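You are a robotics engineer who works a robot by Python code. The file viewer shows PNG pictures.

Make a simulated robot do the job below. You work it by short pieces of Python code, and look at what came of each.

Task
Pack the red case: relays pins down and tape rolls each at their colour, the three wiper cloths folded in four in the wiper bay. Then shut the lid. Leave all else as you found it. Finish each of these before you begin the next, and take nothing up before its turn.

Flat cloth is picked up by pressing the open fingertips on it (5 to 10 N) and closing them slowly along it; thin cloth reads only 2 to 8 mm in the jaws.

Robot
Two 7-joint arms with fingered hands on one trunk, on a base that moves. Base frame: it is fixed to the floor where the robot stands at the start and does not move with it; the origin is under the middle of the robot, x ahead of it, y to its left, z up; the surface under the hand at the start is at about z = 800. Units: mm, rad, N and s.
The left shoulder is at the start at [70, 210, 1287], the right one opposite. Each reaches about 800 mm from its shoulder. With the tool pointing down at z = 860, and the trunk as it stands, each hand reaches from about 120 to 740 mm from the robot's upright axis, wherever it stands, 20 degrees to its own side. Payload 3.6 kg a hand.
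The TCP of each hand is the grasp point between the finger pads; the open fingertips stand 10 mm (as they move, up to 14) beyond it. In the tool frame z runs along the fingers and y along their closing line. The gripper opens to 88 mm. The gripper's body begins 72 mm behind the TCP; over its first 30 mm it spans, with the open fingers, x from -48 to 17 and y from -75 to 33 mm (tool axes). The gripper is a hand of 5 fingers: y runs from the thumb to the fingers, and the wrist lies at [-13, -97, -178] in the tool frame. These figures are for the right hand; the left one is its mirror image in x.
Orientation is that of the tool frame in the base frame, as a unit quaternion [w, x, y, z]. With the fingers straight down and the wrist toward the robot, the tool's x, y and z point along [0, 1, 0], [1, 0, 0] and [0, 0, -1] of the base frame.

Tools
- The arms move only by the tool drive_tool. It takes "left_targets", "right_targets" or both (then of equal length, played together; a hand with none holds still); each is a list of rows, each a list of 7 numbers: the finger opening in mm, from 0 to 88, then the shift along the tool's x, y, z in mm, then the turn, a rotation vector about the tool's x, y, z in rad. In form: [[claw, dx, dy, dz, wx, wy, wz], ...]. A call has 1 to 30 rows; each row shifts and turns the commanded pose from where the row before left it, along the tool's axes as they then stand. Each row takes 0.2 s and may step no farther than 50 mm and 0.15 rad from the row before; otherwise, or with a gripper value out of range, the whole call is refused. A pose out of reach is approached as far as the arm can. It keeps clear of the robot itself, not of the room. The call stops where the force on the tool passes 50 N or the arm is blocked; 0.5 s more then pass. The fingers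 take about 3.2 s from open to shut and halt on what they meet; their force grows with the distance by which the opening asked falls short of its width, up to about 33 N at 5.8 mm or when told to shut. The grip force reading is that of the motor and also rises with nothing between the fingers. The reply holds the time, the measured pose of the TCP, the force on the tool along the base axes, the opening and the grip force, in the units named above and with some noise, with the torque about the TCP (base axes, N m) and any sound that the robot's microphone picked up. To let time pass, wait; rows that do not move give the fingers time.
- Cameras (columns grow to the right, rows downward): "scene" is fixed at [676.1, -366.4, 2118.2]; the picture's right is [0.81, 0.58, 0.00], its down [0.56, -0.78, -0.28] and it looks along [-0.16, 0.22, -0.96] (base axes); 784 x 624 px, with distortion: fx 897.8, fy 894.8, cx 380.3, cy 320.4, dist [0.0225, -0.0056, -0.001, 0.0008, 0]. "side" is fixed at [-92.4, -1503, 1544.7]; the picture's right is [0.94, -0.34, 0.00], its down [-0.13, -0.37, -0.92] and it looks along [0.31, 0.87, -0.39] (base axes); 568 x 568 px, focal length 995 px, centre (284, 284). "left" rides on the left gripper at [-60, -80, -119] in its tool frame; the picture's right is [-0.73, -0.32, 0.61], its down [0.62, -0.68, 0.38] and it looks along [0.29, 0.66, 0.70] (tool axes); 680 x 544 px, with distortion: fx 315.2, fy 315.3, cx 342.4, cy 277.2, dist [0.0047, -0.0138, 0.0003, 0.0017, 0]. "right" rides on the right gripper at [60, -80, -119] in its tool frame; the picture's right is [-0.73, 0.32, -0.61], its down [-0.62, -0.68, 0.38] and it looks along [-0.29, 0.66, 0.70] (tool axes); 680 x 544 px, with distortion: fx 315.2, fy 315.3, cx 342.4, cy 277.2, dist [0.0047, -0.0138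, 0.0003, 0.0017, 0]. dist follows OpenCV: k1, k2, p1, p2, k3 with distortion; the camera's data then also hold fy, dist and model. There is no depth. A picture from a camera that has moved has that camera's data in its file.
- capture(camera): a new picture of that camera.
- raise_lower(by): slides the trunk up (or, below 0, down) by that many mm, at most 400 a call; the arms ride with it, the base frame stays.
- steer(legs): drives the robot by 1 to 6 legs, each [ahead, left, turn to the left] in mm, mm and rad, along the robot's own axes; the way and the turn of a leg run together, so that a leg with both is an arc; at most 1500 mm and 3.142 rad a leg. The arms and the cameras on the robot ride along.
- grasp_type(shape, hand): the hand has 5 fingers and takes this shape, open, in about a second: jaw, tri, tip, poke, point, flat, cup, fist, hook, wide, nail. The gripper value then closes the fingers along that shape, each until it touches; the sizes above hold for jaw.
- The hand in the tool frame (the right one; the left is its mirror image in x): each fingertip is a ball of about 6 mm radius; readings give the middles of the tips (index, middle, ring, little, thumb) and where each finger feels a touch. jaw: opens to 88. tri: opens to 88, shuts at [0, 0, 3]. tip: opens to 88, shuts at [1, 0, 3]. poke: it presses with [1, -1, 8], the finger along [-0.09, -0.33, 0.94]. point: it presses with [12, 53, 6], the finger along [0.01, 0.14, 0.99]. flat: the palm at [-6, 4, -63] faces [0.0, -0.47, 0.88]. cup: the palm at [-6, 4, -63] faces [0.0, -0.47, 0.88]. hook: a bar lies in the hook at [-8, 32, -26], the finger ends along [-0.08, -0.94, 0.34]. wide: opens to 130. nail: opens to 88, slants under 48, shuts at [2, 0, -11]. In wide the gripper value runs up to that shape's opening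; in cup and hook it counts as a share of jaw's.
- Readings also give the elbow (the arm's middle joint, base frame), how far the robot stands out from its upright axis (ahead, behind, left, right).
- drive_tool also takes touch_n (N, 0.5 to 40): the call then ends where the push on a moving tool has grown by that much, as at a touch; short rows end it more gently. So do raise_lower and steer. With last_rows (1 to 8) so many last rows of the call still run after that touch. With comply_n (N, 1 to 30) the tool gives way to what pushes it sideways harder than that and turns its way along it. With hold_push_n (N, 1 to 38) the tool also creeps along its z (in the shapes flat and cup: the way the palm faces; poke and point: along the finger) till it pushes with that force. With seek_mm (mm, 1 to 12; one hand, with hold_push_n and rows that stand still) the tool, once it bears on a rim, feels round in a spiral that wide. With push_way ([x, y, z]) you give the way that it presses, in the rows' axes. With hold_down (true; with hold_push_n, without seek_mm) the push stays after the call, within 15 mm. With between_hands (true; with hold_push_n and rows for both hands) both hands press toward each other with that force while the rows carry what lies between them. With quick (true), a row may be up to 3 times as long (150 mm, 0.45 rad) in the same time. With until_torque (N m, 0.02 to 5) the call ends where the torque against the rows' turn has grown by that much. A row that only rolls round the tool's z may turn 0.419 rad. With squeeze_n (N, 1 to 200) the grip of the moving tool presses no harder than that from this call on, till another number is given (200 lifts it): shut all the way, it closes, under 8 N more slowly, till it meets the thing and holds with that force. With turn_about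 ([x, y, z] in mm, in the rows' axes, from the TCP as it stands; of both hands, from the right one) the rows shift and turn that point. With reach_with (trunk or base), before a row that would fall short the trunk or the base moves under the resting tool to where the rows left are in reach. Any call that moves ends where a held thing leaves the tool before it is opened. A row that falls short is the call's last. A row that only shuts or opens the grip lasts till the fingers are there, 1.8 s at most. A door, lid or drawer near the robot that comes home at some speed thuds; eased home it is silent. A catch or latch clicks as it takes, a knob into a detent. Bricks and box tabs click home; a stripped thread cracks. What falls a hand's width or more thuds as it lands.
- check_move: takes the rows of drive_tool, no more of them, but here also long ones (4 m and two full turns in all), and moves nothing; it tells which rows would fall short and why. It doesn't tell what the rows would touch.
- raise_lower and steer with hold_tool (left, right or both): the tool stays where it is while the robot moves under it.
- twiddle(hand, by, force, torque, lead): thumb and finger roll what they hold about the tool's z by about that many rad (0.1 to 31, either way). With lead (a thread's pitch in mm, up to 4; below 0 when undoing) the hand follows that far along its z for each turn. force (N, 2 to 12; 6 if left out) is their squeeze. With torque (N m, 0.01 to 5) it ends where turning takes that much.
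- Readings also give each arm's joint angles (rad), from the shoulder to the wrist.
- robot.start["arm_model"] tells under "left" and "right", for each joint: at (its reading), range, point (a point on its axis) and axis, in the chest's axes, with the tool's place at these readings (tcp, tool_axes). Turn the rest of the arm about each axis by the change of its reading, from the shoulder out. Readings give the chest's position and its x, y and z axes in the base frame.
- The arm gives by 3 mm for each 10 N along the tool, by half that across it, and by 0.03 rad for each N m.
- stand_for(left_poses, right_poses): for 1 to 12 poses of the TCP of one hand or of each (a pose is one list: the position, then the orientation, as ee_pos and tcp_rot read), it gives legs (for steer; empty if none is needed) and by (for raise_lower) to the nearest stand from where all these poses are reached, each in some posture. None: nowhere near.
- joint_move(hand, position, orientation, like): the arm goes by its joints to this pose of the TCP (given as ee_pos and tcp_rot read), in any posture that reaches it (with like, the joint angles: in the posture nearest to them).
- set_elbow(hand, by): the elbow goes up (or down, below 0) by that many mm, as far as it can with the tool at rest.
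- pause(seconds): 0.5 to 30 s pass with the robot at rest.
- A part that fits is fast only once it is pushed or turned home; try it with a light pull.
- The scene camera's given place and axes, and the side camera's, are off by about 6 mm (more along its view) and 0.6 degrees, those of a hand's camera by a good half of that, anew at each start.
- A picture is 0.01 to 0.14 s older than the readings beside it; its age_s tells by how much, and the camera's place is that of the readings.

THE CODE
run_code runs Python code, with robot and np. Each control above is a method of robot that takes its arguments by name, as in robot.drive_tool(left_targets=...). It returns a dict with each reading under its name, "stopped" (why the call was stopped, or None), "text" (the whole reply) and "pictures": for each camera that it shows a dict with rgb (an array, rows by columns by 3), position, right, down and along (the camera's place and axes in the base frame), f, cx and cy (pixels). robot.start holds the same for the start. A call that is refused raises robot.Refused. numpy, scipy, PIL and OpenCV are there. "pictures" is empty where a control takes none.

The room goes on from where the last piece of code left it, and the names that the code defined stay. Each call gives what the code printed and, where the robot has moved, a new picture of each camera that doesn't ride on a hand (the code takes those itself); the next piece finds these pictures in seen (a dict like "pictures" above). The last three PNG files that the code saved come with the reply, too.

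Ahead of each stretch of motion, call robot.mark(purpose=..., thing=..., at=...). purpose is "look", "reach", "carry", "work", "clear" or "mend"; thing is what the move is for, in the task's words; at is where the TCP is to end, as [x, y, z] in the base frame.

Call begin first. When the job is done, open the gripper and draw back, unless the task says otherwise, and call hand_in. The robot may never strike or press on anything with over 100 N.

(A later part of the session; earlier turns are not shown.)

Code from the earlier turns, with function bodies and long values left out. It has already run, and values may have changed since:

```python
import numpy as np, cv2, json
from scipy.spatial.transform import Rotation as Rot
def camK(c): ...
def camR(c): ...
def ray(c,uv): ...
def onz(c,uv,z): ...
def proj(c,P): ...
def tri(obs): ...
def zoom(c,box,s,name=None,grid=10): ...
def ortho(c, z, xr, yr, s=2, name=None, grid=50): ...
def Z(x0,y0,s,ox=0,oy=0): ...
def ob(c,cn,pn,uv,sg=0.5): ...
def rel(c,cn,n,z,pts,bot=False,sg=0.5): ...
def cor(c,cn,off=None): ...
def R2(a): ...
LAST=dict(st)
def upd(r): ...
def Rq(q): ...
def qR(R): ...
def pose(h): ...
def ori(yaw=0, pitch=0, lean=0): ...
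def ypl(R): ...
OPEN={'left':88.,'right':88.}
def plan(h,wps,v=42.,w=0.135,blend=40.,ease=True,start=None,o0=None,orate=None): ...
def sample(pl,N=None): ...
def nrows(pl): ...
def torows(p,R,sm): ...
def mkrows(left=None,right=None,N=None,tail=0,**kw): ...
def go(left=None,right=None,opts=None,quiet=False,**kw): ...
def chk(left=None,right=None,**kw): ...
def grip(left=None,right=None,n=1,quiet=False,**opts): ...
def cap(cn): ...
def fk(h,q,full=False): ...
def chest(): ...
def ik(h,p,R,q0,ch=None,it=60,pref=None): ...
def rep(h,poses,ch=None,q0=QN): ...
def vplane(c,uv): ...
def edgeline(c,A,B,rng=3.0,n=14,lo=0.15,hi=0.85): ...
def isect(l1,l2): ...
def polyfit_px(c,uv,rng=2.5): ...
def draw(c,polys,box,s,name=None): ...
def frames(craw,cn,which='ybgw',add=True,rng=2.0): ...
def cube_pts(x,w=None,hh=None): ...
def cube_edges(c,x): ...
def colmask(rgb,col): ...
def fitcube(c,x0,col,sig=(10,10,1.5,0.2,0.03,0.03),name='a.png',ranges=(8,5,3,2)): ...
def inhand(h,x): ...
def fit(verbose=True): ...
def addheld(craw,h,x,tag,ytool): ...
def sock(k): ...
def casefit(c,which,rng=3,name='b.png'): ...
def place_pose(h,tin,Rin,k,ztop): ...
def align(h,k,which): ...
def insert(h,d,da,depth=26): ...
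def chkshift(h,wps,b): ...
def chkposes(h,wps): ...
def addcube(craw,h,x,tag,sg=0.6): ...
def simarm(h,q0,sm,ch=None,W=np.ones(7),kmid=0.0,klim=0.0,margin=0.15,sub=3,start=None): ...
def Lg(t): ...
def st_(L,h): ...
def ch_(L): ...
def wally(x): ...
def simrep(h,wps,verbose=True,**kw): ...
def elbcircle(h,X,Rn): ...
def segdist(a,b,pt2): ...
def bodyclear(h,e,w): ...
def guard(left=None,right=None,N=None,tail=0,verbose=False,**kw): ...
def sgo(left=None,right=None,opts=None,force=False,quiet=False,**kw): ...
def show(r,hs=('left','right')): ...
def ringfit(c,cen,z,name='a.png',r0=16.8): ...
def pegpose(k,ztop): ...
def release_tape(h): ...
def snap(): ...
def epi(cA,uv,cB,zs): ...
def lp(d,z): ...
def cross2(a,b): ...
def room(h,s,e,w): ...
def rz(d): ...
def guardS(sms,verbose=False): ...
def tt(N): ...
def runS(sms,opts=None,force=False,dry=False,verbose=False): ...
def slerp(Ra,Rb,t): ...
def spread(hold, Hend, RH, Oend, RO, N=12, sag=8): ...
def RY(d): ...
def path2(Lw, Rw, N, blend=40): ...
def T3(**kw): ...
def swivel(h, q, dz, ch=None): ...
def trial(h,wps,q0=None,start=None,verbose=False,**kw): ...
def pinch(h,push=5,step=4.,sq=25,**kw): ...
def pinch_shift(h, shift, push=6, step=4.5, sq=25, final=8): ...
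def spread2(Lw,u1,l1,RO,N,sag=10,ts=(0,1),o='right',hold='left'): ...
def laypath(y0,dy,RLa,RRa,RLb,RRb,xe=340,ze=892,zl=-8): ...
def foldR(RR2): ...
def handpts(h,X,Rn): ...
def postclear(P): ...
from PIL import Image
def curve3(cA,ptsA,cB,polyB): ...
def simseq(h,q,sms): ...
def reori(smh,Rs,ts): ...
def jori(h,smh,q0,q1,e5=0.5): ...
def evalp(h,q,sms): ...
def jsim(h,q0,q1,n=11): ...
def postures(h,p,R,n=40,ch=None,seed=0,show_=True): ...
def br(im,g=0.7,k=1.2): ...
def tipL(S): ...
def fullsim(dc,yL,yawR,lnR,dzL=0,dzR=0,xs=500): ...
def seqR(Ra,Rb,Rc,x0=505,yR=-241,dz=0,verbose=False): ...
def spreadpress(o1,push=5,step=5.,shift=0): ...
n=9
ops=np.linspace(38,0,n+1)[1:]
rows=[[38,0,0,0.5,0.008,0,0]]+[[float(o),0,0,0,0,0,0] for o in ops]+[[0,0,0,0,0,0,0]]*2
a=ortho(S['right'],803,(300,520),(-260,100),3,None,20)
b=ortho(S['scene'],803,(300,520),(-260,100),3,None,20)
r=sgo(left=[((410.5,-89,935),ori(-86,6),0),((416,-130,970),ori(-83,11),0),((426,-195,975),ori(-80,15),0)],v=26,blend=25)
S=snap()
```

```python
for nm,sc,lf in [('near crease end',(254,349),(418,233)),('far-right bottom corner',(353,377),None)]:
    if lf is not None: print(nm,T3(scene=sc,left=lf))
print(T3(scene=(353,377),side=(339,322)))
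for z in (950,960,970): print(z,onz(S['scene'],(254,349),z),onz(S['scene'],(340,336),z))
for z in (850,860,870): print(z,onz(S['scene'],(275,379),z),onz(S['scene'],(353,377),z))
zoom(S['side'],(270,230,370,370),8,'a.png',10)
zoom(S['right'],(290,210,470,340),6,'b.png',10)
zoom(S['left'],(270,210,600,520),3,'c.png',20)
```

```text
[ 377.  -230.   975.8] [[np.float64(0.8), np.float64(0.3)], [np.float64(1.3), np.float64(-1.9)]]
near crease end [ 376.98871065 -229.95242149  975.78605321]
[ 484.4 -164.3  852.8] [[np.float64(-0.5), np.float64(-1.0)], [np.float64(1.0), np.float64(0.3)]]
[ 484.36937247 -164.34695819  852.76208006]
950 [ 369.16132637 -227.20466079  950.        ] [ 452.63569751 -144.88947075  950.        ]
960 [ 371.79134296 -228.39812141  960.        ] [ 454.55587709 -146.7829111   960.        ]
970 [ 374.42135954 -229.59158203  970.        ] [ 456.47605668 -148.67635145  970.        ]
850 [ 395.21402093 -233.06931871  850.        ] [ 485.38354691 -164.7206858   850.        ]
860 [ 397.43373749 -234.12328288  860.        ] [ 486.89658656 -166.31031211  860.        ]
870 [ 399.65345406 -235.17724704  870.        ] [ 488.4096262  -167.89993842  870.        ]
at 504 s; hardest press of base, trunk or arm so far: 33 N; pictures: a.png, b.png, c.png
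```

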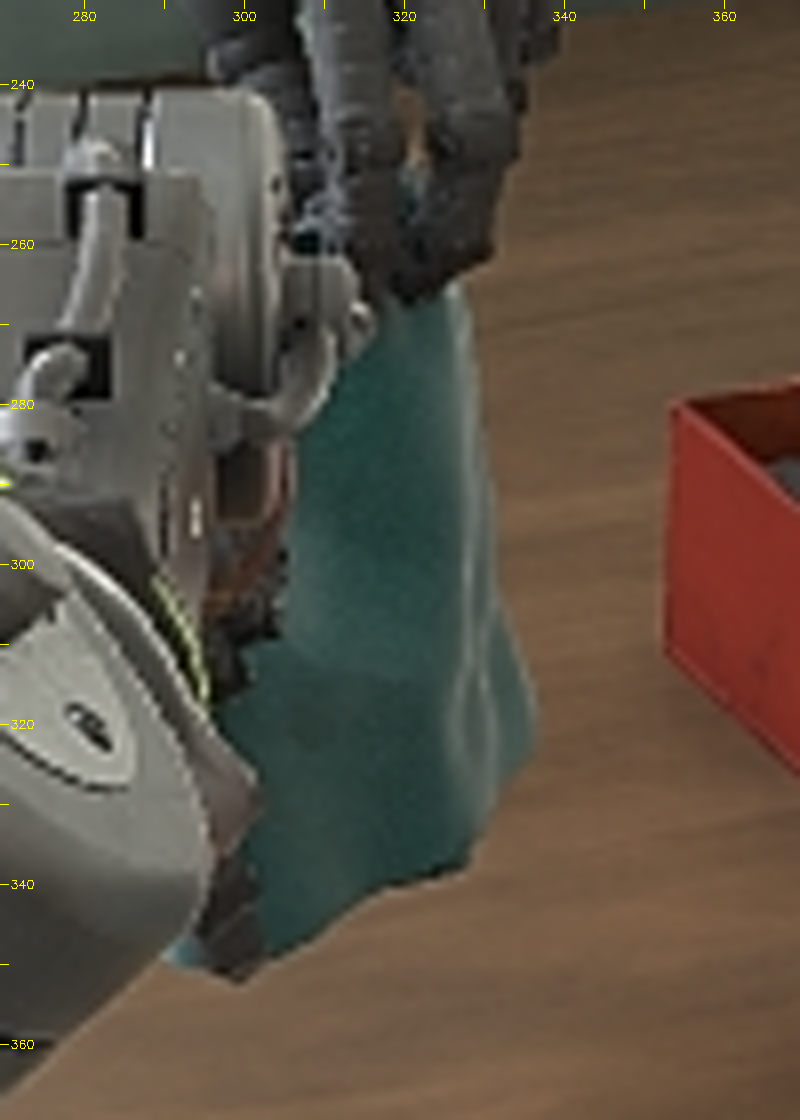

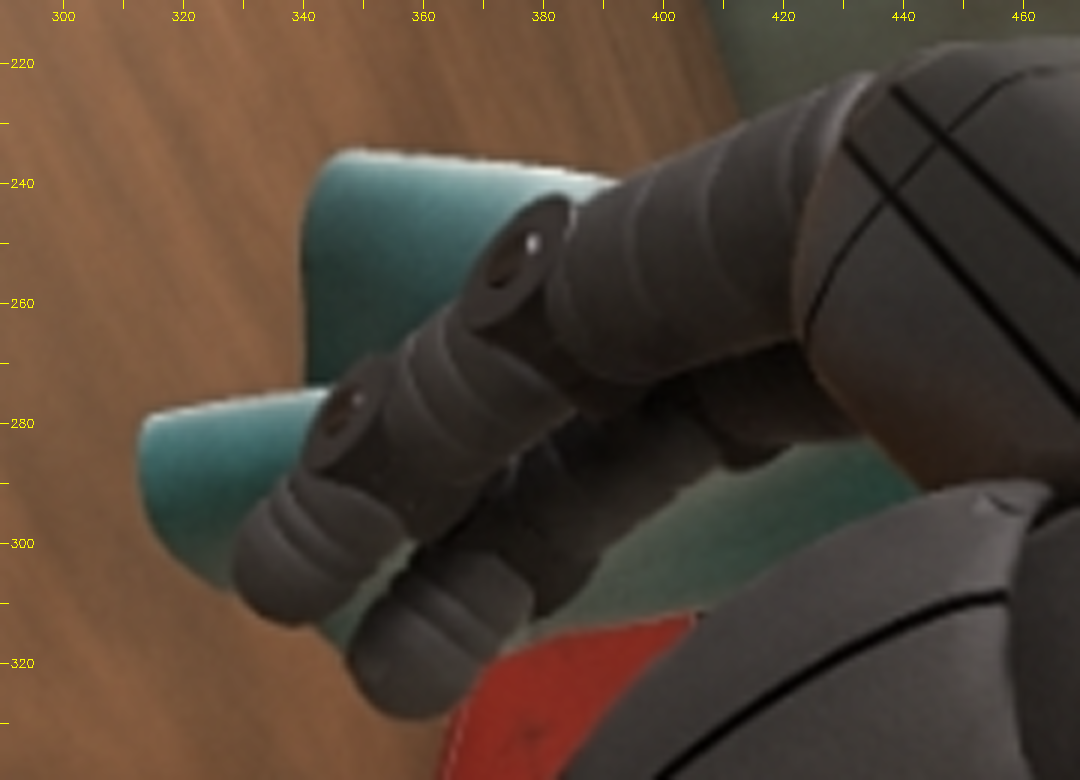

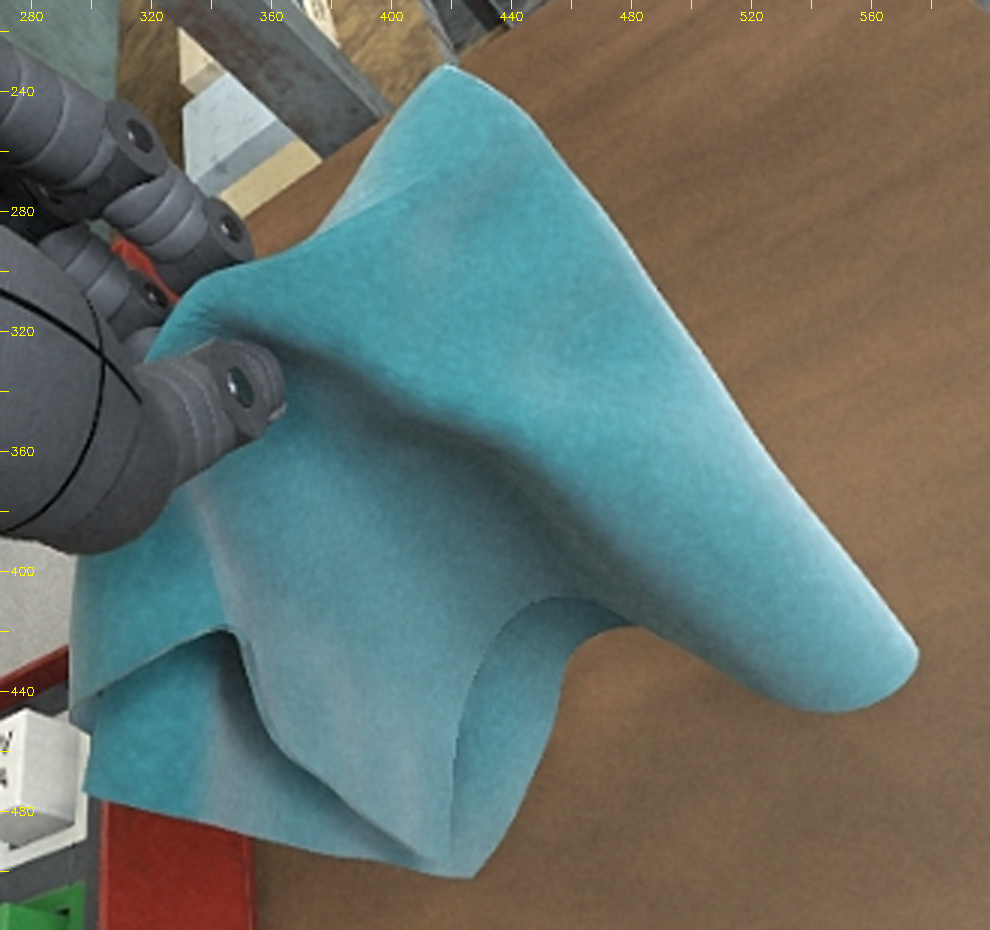

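```python
print(T3(left=(572,432),right=(343,237)))
import copy
def virt(leg):
    # emulate a steer leg on LAST (returns backup)
    bk=copy.deepcopy({k:v for k,v in LAST.items() if k!='pictures'})
    x,y,hd=LAST['robot x, y, heading'];a,l,t=leg
    M=np.array([[np.sin(t)/t,-(1-np.cos(t))/t],[(1-np.cos(t))/t,np.sin(t)/t]]) if abs(t)>1e-6 else np.eye(2)
    d=Rot.from_euler('z',hd).apply(np.r_[M@np.array([a,l]),0]);Rz=Rot.from_euler('z',t);o=np.array([x,y,0.])
    f=lambda p:list(Rz.apply(np.array(p)-o)+o+d)
    for k in('chest position','left_ee_pos','right_ee_pos','left_elbow','right_elbow'): LAST[k]=f(LAST[k])
    LAST['chest axes']=[list(Rz.apply(v)) for v in LAST['chest axes']]
    for h in('left','right'):
        q=(Rz*qR(LAST[h+'_tcp_rot'])).as_quat();LAST[h+'_tcp_rot']=[q[3],q[0],q[1],q[2]]
    LAST['robot x, y, heading']=[x+d[0],y+d[1],hd+t]
    return bk
W=[((538,-326,970),ori(-48,2,14),0),((575,-332,946),ori(-38,2,14),0),((640,-333,922),ori(-34,7,10),0),((682,-331,895),ori(-32,8,5),0),((710,-330,855),ori(-30,8),0)]
for leg in ([101,5,-0.244],[88,4,-0.244]):
    bk=virt(leg)
    try:
        print(leg,np.round(LAST['chest position']),np.round(LAST['left_ee_pos']),np.round(LAST['right_ee_pos']),np.round(LAST['right_elbow']))
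        guard(left=W,v=30,blend=20,verbose=(leg[0]==88))
    finally:
        LAST.update(bk)
print(pose('left')[0])
```

```text
[ 372.1 -166.5  866.9] [[np.float64(3.8), np.float64(0.5)], [np.float64(0.7), np.float64(1.4)]]
[ 372.11112218 -166.48182135  866.92300091]
Traceback (most recent call last):
  File "code236", line 18, in <module>
    bk=virt(leg)
  File "code236", line 13, in virt
    q=(Rz*qR(LAST[h+'_tcp_rot'])).as_quat();LAST[h+'_tcp_rot']=[q[3],q[0],q[1],q[2]]
          ~~^^^^^^^^^^^^^^^^^^^^
  File "code8", line 11, in qR
    def qR(R): q=R.as_quat(); return [float(q[3]),float(q[0]),float(q[1]),float(q[2])]
                 ^^^^^^^^^
AttributeError: 'list' object has no attribute 'as_quat'
at 504 s; hardest press of base, trunk or arm so far: 33 N; pictures: none, as the robot has not moved
```

```python
upd(r);print(LAST['chest position'],LAST['left_ee_pos'],LAST['right_ee_pos'],LAST['chest axes'],LAST['left_elbow'])
def virt(leg):
    bk=copy.deepcopy({k:v for k,v in LAST.items() if k!='pictures'})
    x,y,hd=LAST['robot x, y, heading'];a,l,t=leg
    M=np.array([[np.sin(t)/t,-(1-np.cos(t))/t],[(1-np.cos(t))/t,np.sin(t)/t]]) if abs(t)>1e-6 else np.eye(2)
    d=Rot.from_euler('z',hd).apply(np.r_[M@np.array([a,l]),0]);Rz=Rot.from_euler('z',t);o=np.array([x,y,0.])
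    f=lambda p:list(Rz.apply(np.array(p)-o)+o+d)
    new={k:f(LAST[k]) for k in('chest position','left_ee_pos','right_ee_pos','left_elbow','right_elbow')}
    new['chest axes']=[list(Rz.apply(v)) for v in LAST['chest axes']]
    for h in('left','right'): new[h+'_tcp_rot']=qR(Rz*pose(h)[1])
    new['robot x, y, heading']=[x+d[0],y+d[1],hd+t]
    LAST.update(new)
    return bk
for leg in ([101,5,-0.244],[88,4,-0.244]):
    bk=virt(leg)
    try:
        print(leg,np.round(LAST['chest position']),np.round(LAST['left_ee_pos']),np.round(LAST['right_ee_pos']),np.round(LAST['right_elbow']))
        guard(left=W,v=30,blend=20,verbose=(leg[0]==88))
    finally:
        LAST.update(bk)
print(pose('left')[0])
```

```text
[0.2, -231.3, 1286.6] [425.7, -195.7, 975.1] [340.0, -328.4, 925.1] [[1.0, -0.0051, -0.002], [0.0051, 1.0, 0.0002], [0.002, -0.0002, 1.0]] [227.0, 171.0, 1105.0]
[101, 5, -0.244] [ 101. -239. 1287.] [ 522. -308.  975.] [ 407. -416.  925.] [ 127. -726. 1132.]
left: 15 rows, joint margin 0.27 (j6, row 7), room 204, worst swing 195, body 66, err 0, end q [ 0.66  0.29 -0.93  1.24  0.28 -0.8   0.59] elbow [ 426.  -37. 1060.] OK
[88, 4, -0.244] [  88. -239. 1287.] [ 509. -307.  975.] [ 394. -415.  925.] [ 114. -725. 1132.]
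left: 15 rows, joint margin 0.29 (j6, row 7), room 204, worst swing 194, body 65, err 0, end q [ 0.69  0.27 -0.93  1.17  0.31 -0.77  0.56] elbow [ 420.  -43. 1066.] OK
    [ 512. -309.  975.] [-90.  14.   2.] [ 0.65  0.75 -0.97  1.96  1.33 -0.87 -0.47] [ 406.   94. 1104.]
    [ 516. -312.  974.] [-82.  13.   4.] [ 0.64  0.73 -0.97  1.97  1.22 -0.88 -0.27] [ 405.   91. 1101.]
    [ 521. -315.  973.] [-75.  11.   7.] [ 0.63  0.71 -0.96  1.98  1.11 -0.9  -0.08] [ 405.   86. 1097.]
    [ 525. -318.  972.] [-68.   9.   9.] [ 0.62  0.68 -0.94  1.99  1.   -0.95  0.09] [ 404.   79. 1091.]
    [ 530. -320.  971.] [-60.   7.  11.] [ 0.61  0.65 -0.93  1.99  0.9  -1.    0.26] [ 403.   71. 1086.]
    [ 535. -323.  970.] [-53.   4.  13.] [ 0.6   0.62 -0.91  1.99  0.82 -1.07  0.41] [ 403.   63. 1080.]
    [ 544. -326.  966.] [-46.   2.  14.] [ 0.6   0.58 -0.9   1.96  0.74 -1.12  0.53] [ 403.   51. 1075.]
    [ 569. -331.  951.] [-40.   2.  14.] [ 0.59  0.53 -0.89  1.88  0.65 -1.11  0.61] [ 402.   38. 1068.]
    [ 595. -332.  939.] [-37.   4.  13.] [ 0.6   0.5  -0.89  1.79  0.59 -1.06  0.61] [ 403.   29. 1065.]
    [ 622. -333.  928.] [-35.   6.  11.] [ 0.61  0.47 -0.89  1.69  0.54 -0.99  0.59] [ 406.   20. 1065.]
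    [ 649. -333.  916.] [-34.   7.   9.] [ 0.63  0.44 -0.9   1.58  0.49 -0.93  0.58] [ 410.    9. 1065.]
    [ 673. -331.  900.] [-32.   8.   6.] [ 0.66  0.39 -0.91  1.46  0.44 -0.89  0.56] [ 415.   -6. 1066.]
    [ 693. -331.  879.] [-31.   8.   3.] [ 0.68  0.34 -0.92  1.33  0.38 -0.83  0.56] [ 418.  -23. 1066.]
    [ 705. -330.  862.] [-30.   8.   1.] [ 0.69  0.3  -0.93  1.22  0.33 -0.79  0.56] [ 419.  -37. 1066.]
    [ 710. -330.  855.] [-30.   8.  -0.] [ 0.69  0.27 -0.93  1.17  0.31 -0.77  0.56] [ 420.  -43. 1066.]
[ 425.7 -195.7  975.1]
at 504 s; hardest press of base, trunk or arm so far: 33 N; pictures: none, as the robot has not moved
```

```python
robot.mark(purpose='carry',thing='teal wiper cloth',at=[710,-330,855])
r=upd(robot.steer(legs=[[88,4,-0.244]]));show(r)
print(LAST['chest position'],LAST['robot x, y, heading'])
S=snap()
Image.fromarray(S['left']['rgb']).save('a.png')
ortho(S['scene'],820,(440,800),(-460,-200),3,'b.png',20)
guard(left=W,v=30,blend=20)
```

```text
left t 506.2 [ 509.2 -307.   975.3] [-9.394e+01  1.506e+01 -6.000e-02] F [0.2, 0.5, 0.4] open 5.9 grip 21.6 touch None
right t 506.2 [ 394.3 -415.2  925.3] [78.29  5.   25.29] F [1.0, -0.7, -0.2] open 33.9 grip 0.1 touch None
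[87.8, -239.1, 1286.6] [84.7, -237.6, -0.245]
left: 15 rows, joint margin 0.29 (j6, row 7), room 203, worst swing 194, body 65, err 0, end q [ 0.69  0.27 -0.93  1.17  0.31 -0.77  0.56] elbow [ 420.  -43. 1066.] OK
at 507 s; hardest press of base, trunk or arm so far: 33 N; pictures: scene, side, a.png, b.png
```

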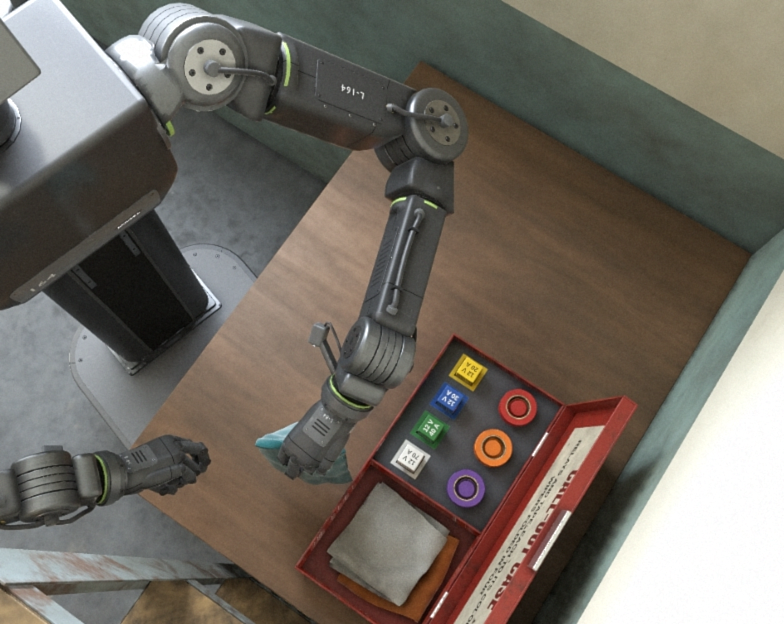

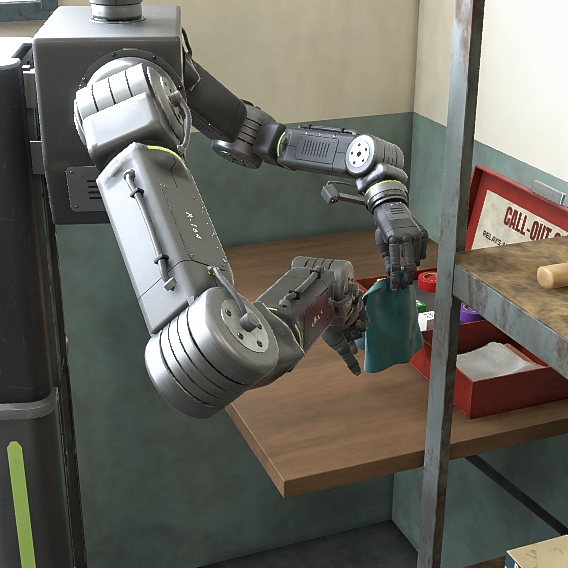

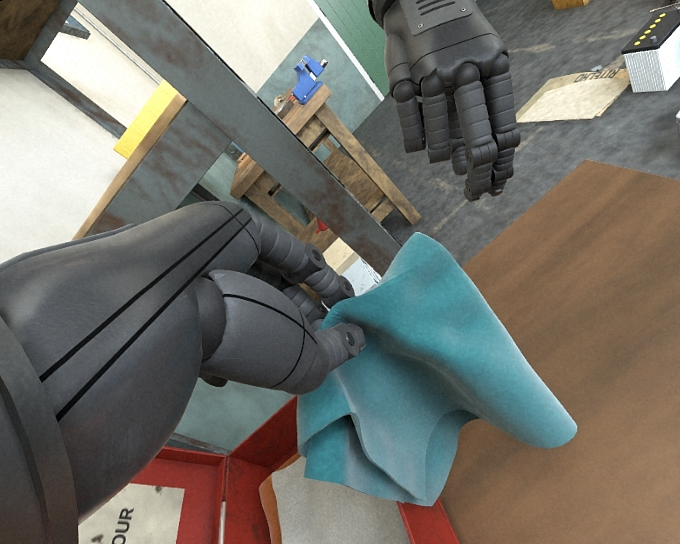

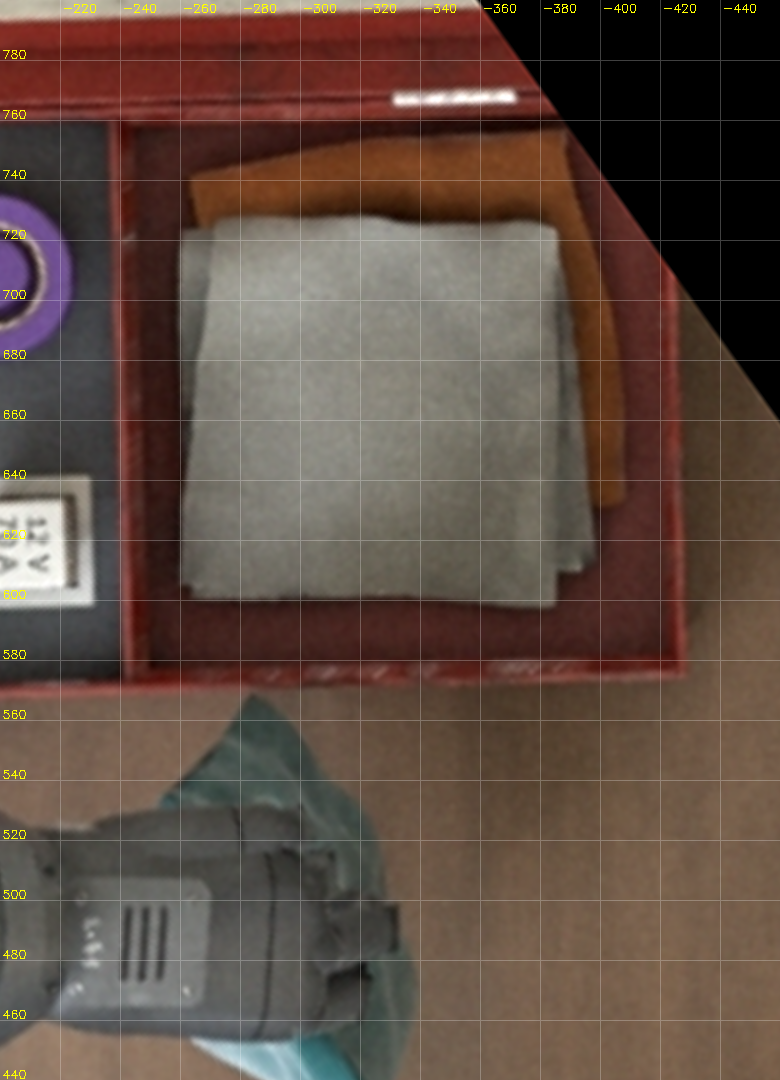

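```python
r=sgo(left=[((533,-324,972),ori(-50,4,12),0),((562,-331,956),ori(-34,4,12),0)],v=30,blend=20)
S=snap()
Image.fromarray(S['left']['rgb']).save('a.png')
ortho(S['scene'],860,(440,800),(-460,-200),3,'b.png',20)
zoom(S['side'],(350,240,540,430),5,'c.png',10)
```

```text
left: 10 rows, joint margin 0.23 (j6, row 10), room 203, worst swing 193, body 88, err 0, end q [ 0.53  0.5  -0.88  1.96  0.47 -1.18  0.73] elbow [ 390.   34. 1056.] OK
left t 510.9 [ 563.2 -330.5  956. ] [-34.02   4.03  12.03] F [0.0, -0.8, 0.4] open 4.5 grip 22.5 touch None
   elbows [389.0, 36.0, 1055.0] [115.0, -726.0, 1132.0]
at 512 s; hardest press of base, trunk or arm so far: 33 N; pictures: scene, side, a.png, b.png, c.png
```

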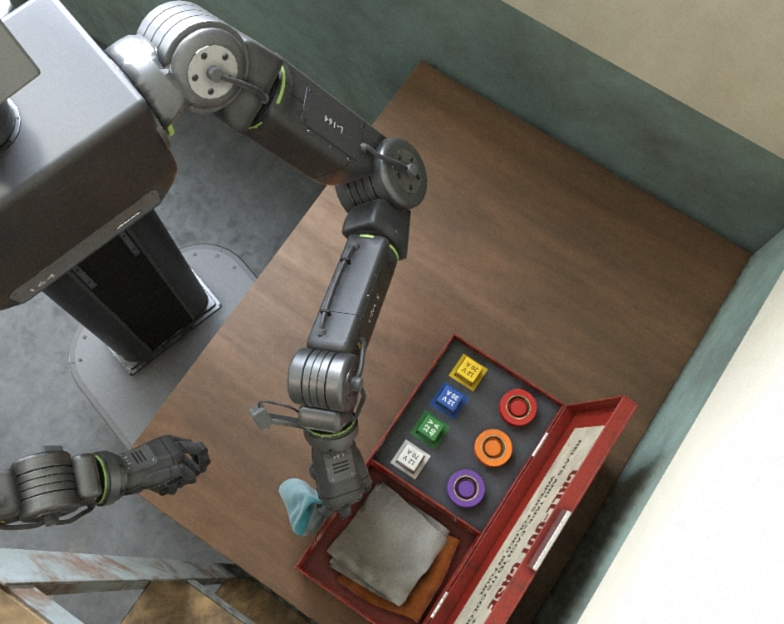

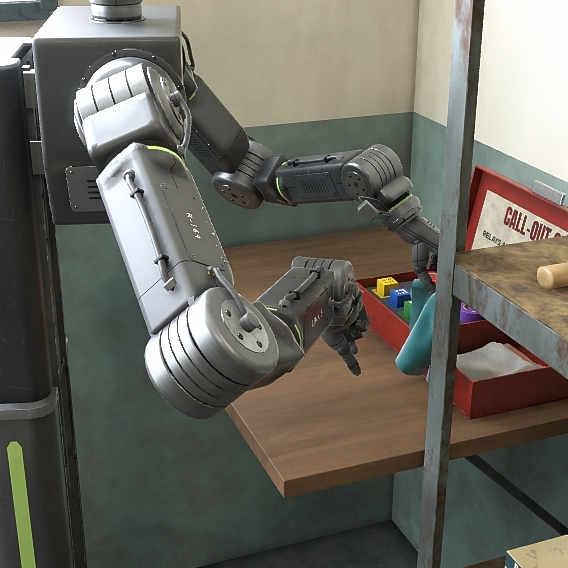

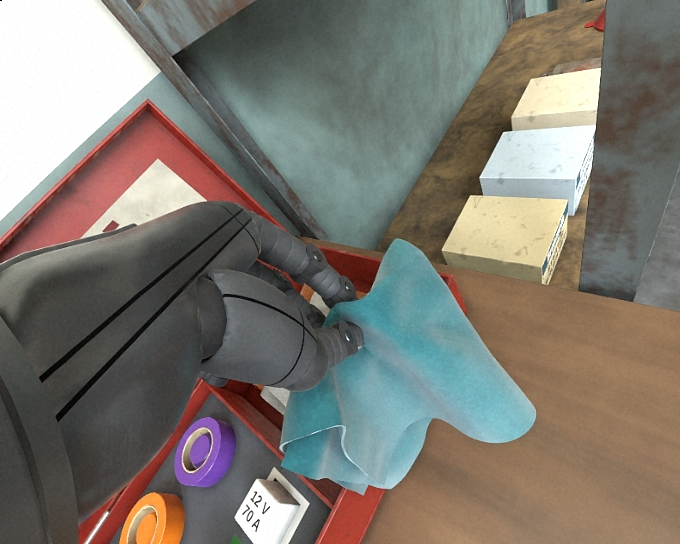

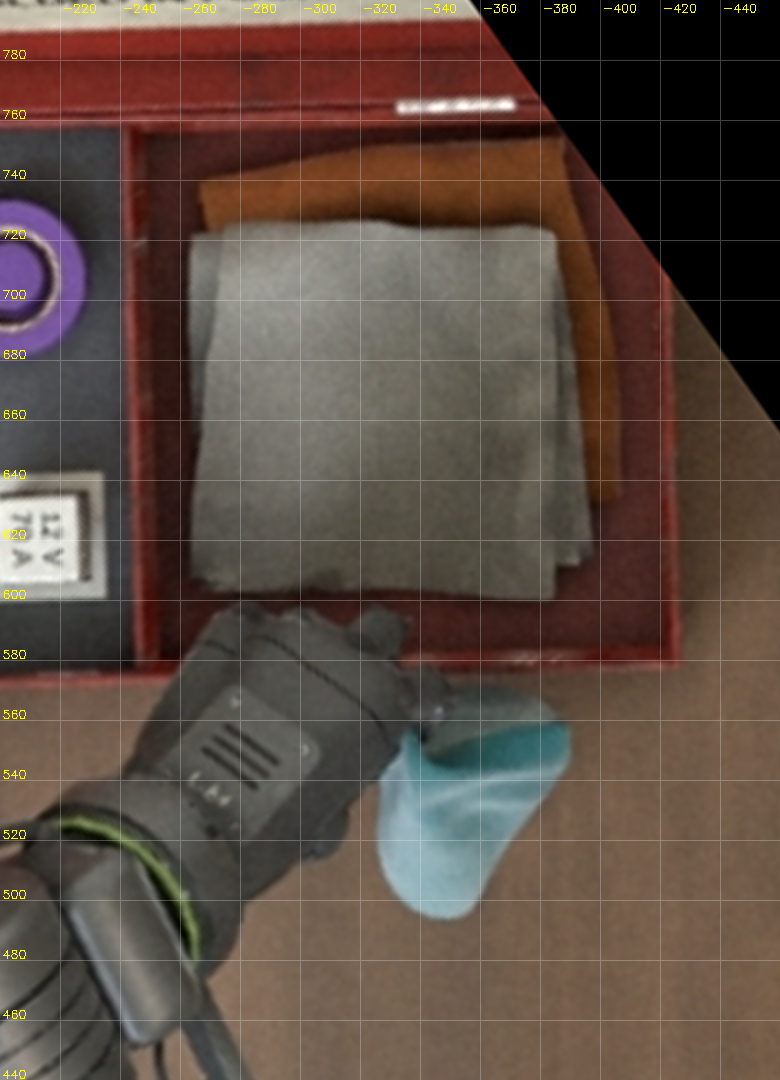

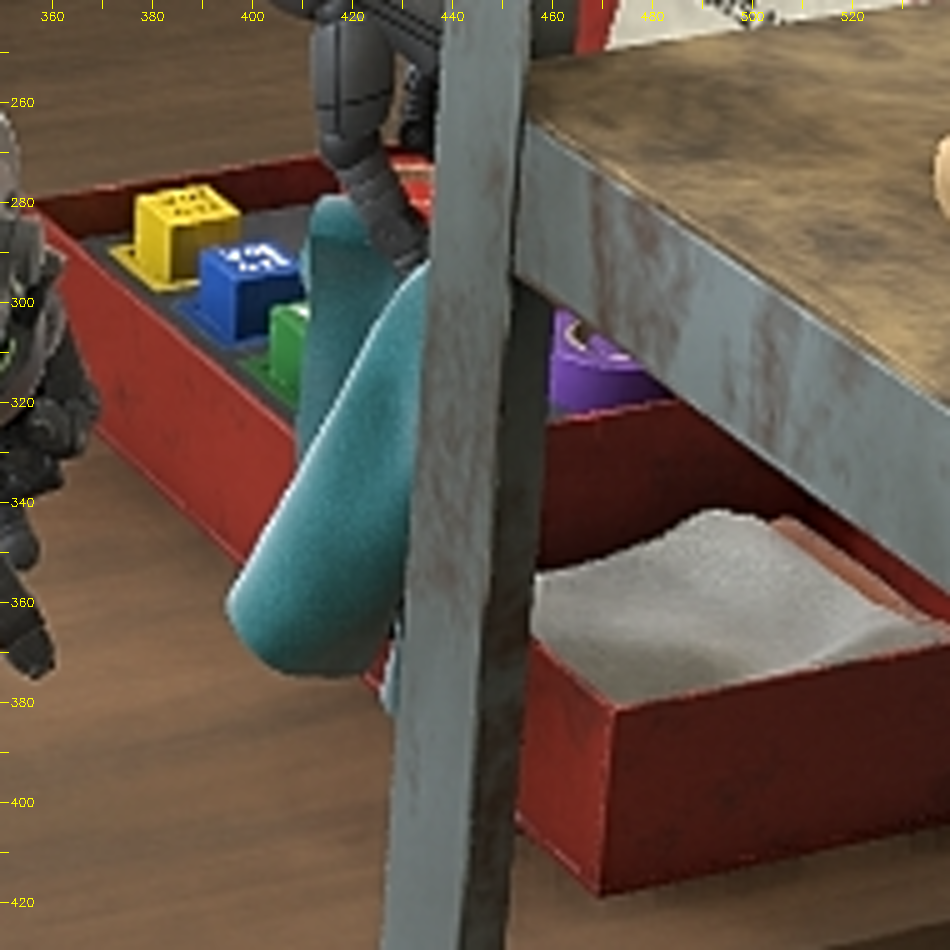

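```python
print(T3(scene=(299,535),left=(399,240)))
print(T3(side=(416,280),left=(340,428)))
print(T3(scene=(283,484),left=(530,420),side=(398,364)))
zoom(S['left'],(270,220,560,520),3,'a.png',20)
zoom(S['scene'],(260,440,400,560),7,'b.png',10)
```

```text
[ 567.  -386.8  955.6] [[np.float64(0.4), np.float64(-0.1)], [np.float64(0.9), np.float64(-0.6)]]
[ 567.03174677 -386.79395835  955.55791267]
[ 541.4 -298.6  969.7] [[np.float64(-3.4), np.float64(1.8)], [np.float64(-11.2), np.float64(-12.5)]]
[ 541.4448071  -298.60694     969.70536701]
[ 498.4 -347.7  865.3] [[np.float64(-0.5), np.float64(0.7)], [np.float64(-2.1), np.float64(0.5)], [np.float64(-0.6), np.float64(-0.1)]]
[ 498.43274599 -347.73699228  865.29436748]
at 512 s; hardest press of base, trunk or arm so far: 33 N; pictures: a.png, b.png
```

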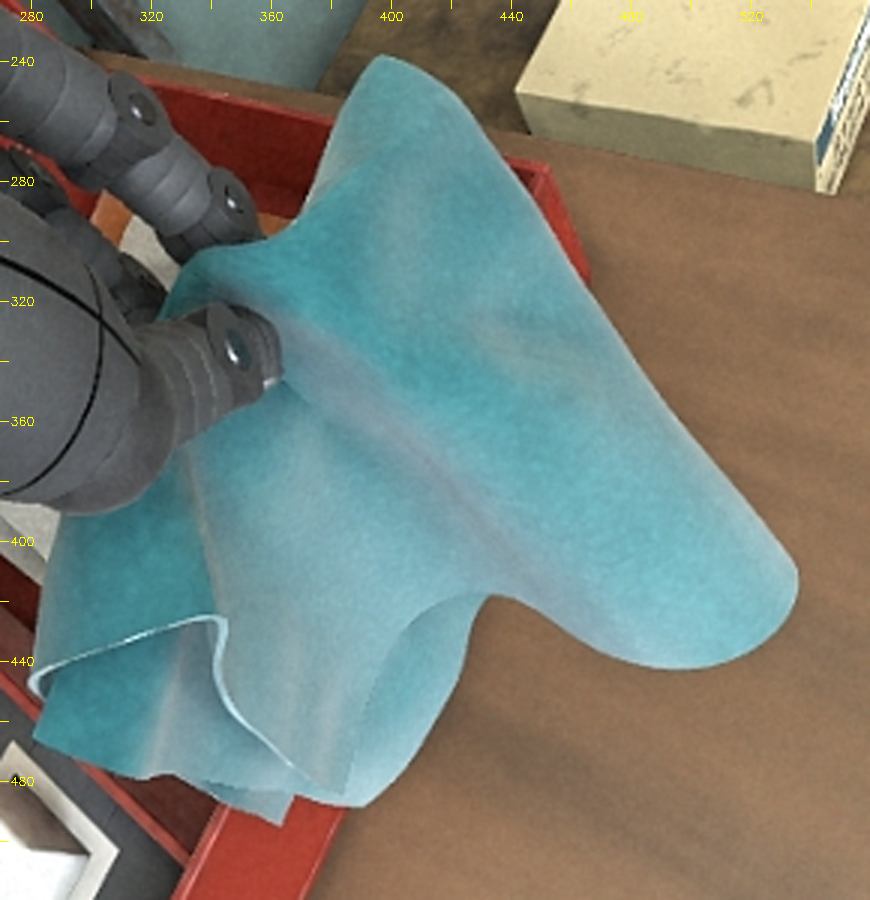

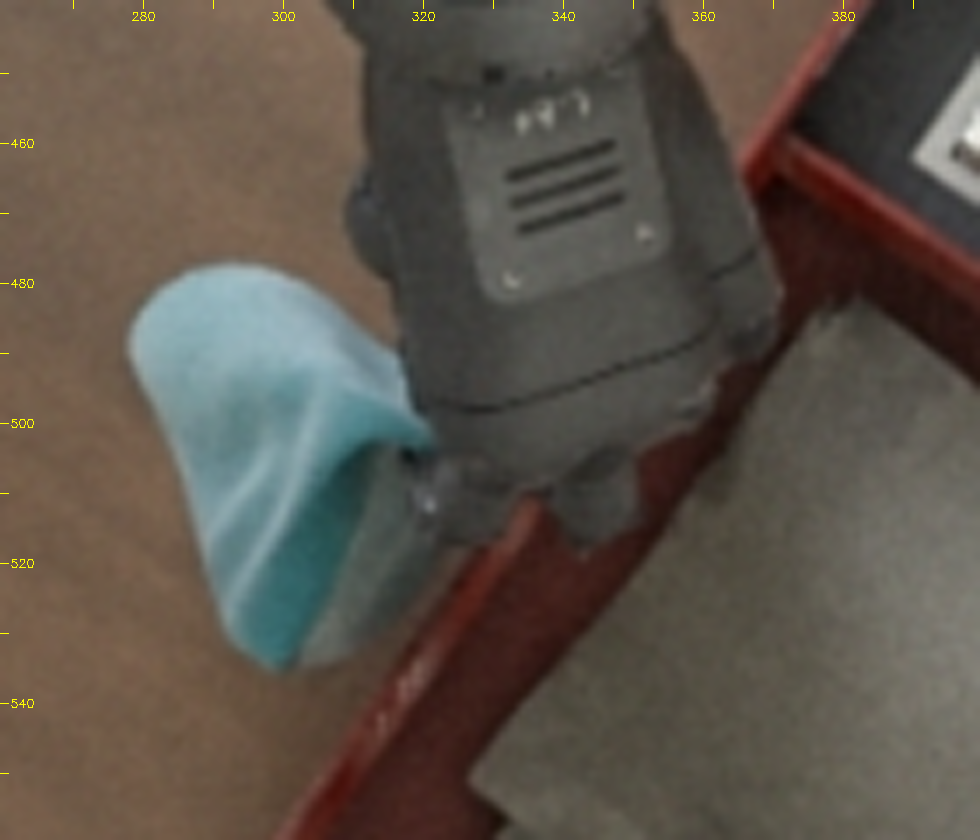

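```python
print(T3(scene=(446,527),side=(494,342)))
r=sgo(left=[((600,-333,938),ori(-34,5,13),0),((642,-333,921),ori(-34,7,11),0),((683,-331,894),ori(-34,8,6),0),((711,-330,854),ori(-34,8,1),0)],v=28,blend=20)
S=snap()
Image.fromarray(S['left']['rgb']).save('a.png')
ortho(S['scene'],835,(540,800),(-460,-200),3,'b.png',20)
zoom(S['side'],(400,280,568,430),5,'c.png',10)
```

```text
[ 716.1 -259.2  822.8] [[np.float64(-0.1), np.float64(-0.3)], [np.float64(0.2), np.float64(0.0)]]
[ 716.06644168 -259.16882332  822.77271073]
left: 9 rows, joint margin 0.28 (j6, row 1), room 265, worst swing 242, body 68, err 0, end q [ 0.7   0.29 -0.94  1.16  0.42 -0.72  0.44] elbow [ 423.  -40. 1069.] OK
left t 514.1 [ 710.8 -329.7  853.5] [-33.81   7.88   1.08] F [0.4, -0.6, 0.9] open 4.2 grip 22.9 touch None
   elbows [420.0, -38.0, 1066.0] [115.0, -726.0, 1132.0]
at 514 s; hardest press of base, trunk or arm so far: 33 N; pictures: scene, side, a.png, b.png, c.png
```

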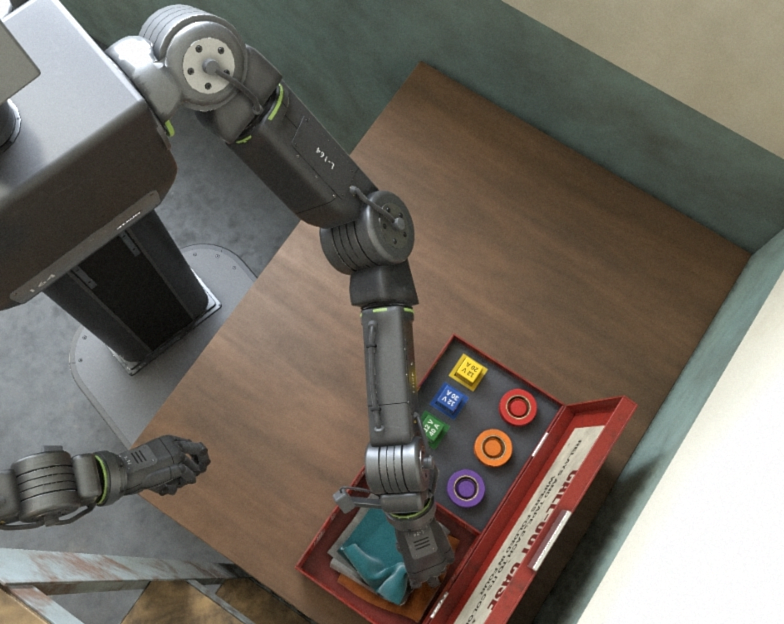

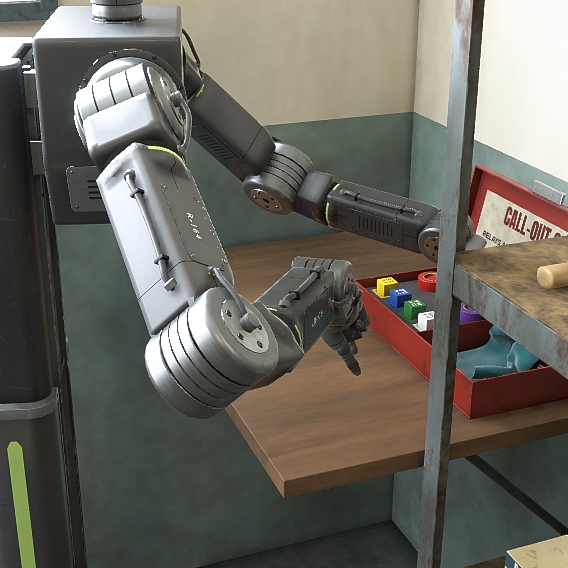

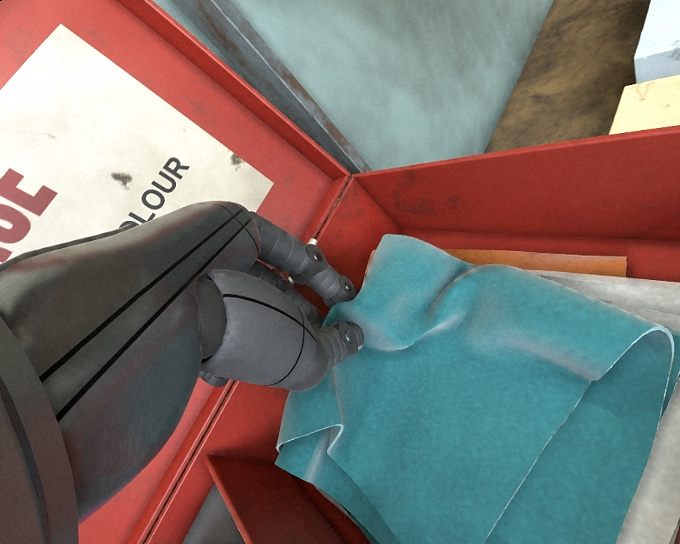

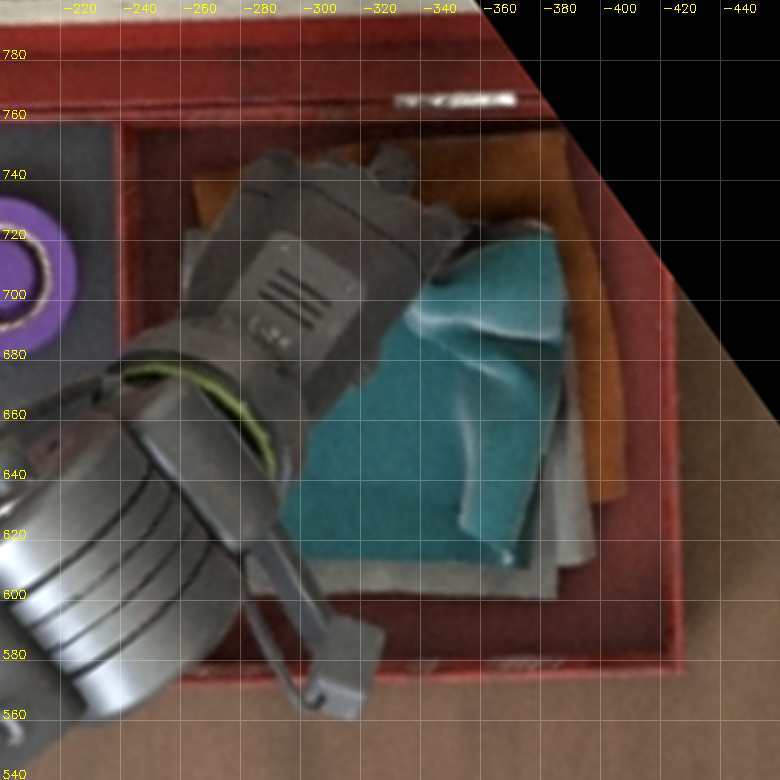

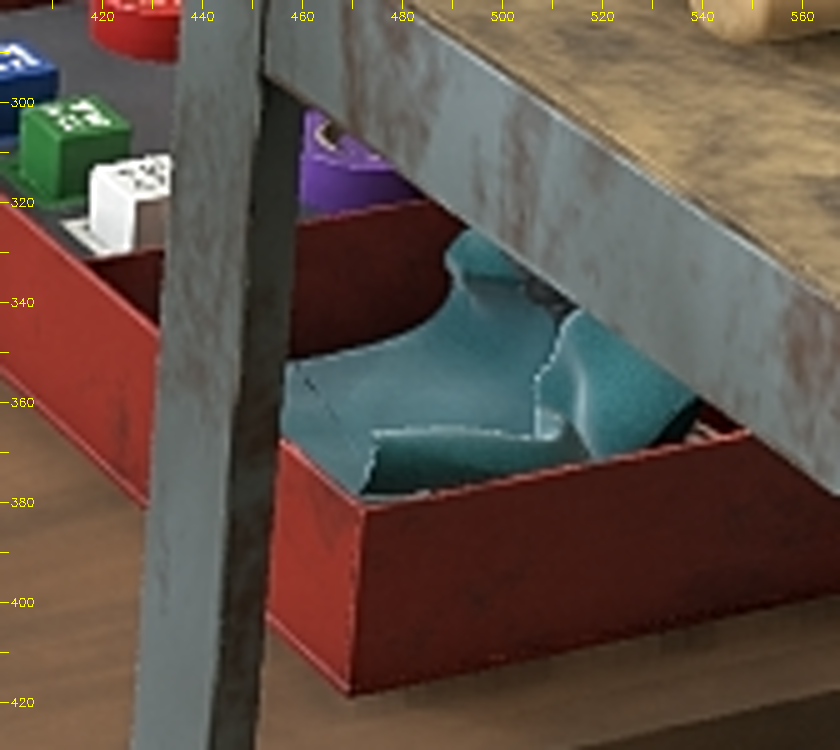

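```python
R=ori(-32,6,0)
r=sgo(left=[((720,-329,846),ori(-33,7,0),0),((725,-329,840),R,0)],v=9)
robot.mark(purpose='clear',thing='teal wiper cloth',at=[730,-329,885])
r=sgo(left=[((728,-330,841),R,16),((731,-331,848),R,26),((731,-331,884),R,28)],v=6,blend=3)
S=snap()
Image.fromarray(S['left']['rgb']).save('a.png')
ortho(S['scene'],830,(540,800),(-460,-200),3,'b.png',20)
zoom(S['side'],(400,280,568,430),5,'c.png',10)
```

```text
left: 4 rows, joint margin 0.63 (j2, row 4), room 343, worst swing 329, body 62, err 0, end q [ 0.74  0.23 -0.93  1.01  0.42 -0.7   0.42] elbow [ 428.  -61. 1073.] OK
left t 515.5 [ 725.1 -329.2  840.6] [-32.16   6.11  -0.16] F [-0.6, 0.0, -0.3] open 4.2 grip 21.8 touch None
   elbows [427.0, -58.0, 1072.0] [115.0, -726.0, 1132.0]
left: 10 rows, joint margin 0.59 (j6, row 10), room 350, worst swing 334, body 62, err 0, end q [ 0.77  0.26 -0.91  1.13  0.45 -0.83  0.42] elbow [ 437.  -51. 1083.] OK
left t 518.1 [ 730.6 -331.1  883.8] [-3.199e+01  6.160e+00  1.000e-02] F [-0.2, -0.3, -0.2] open 28.6 grip 0.1 touch None
   elbows [437.0, -47.0, 1084.0] [115.0, -726.0, 1132.0]
at 518 s; hardest press of base, trunk or arm so far: 33 N; pictures: scene, side, a.png, b.png, c.png
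```

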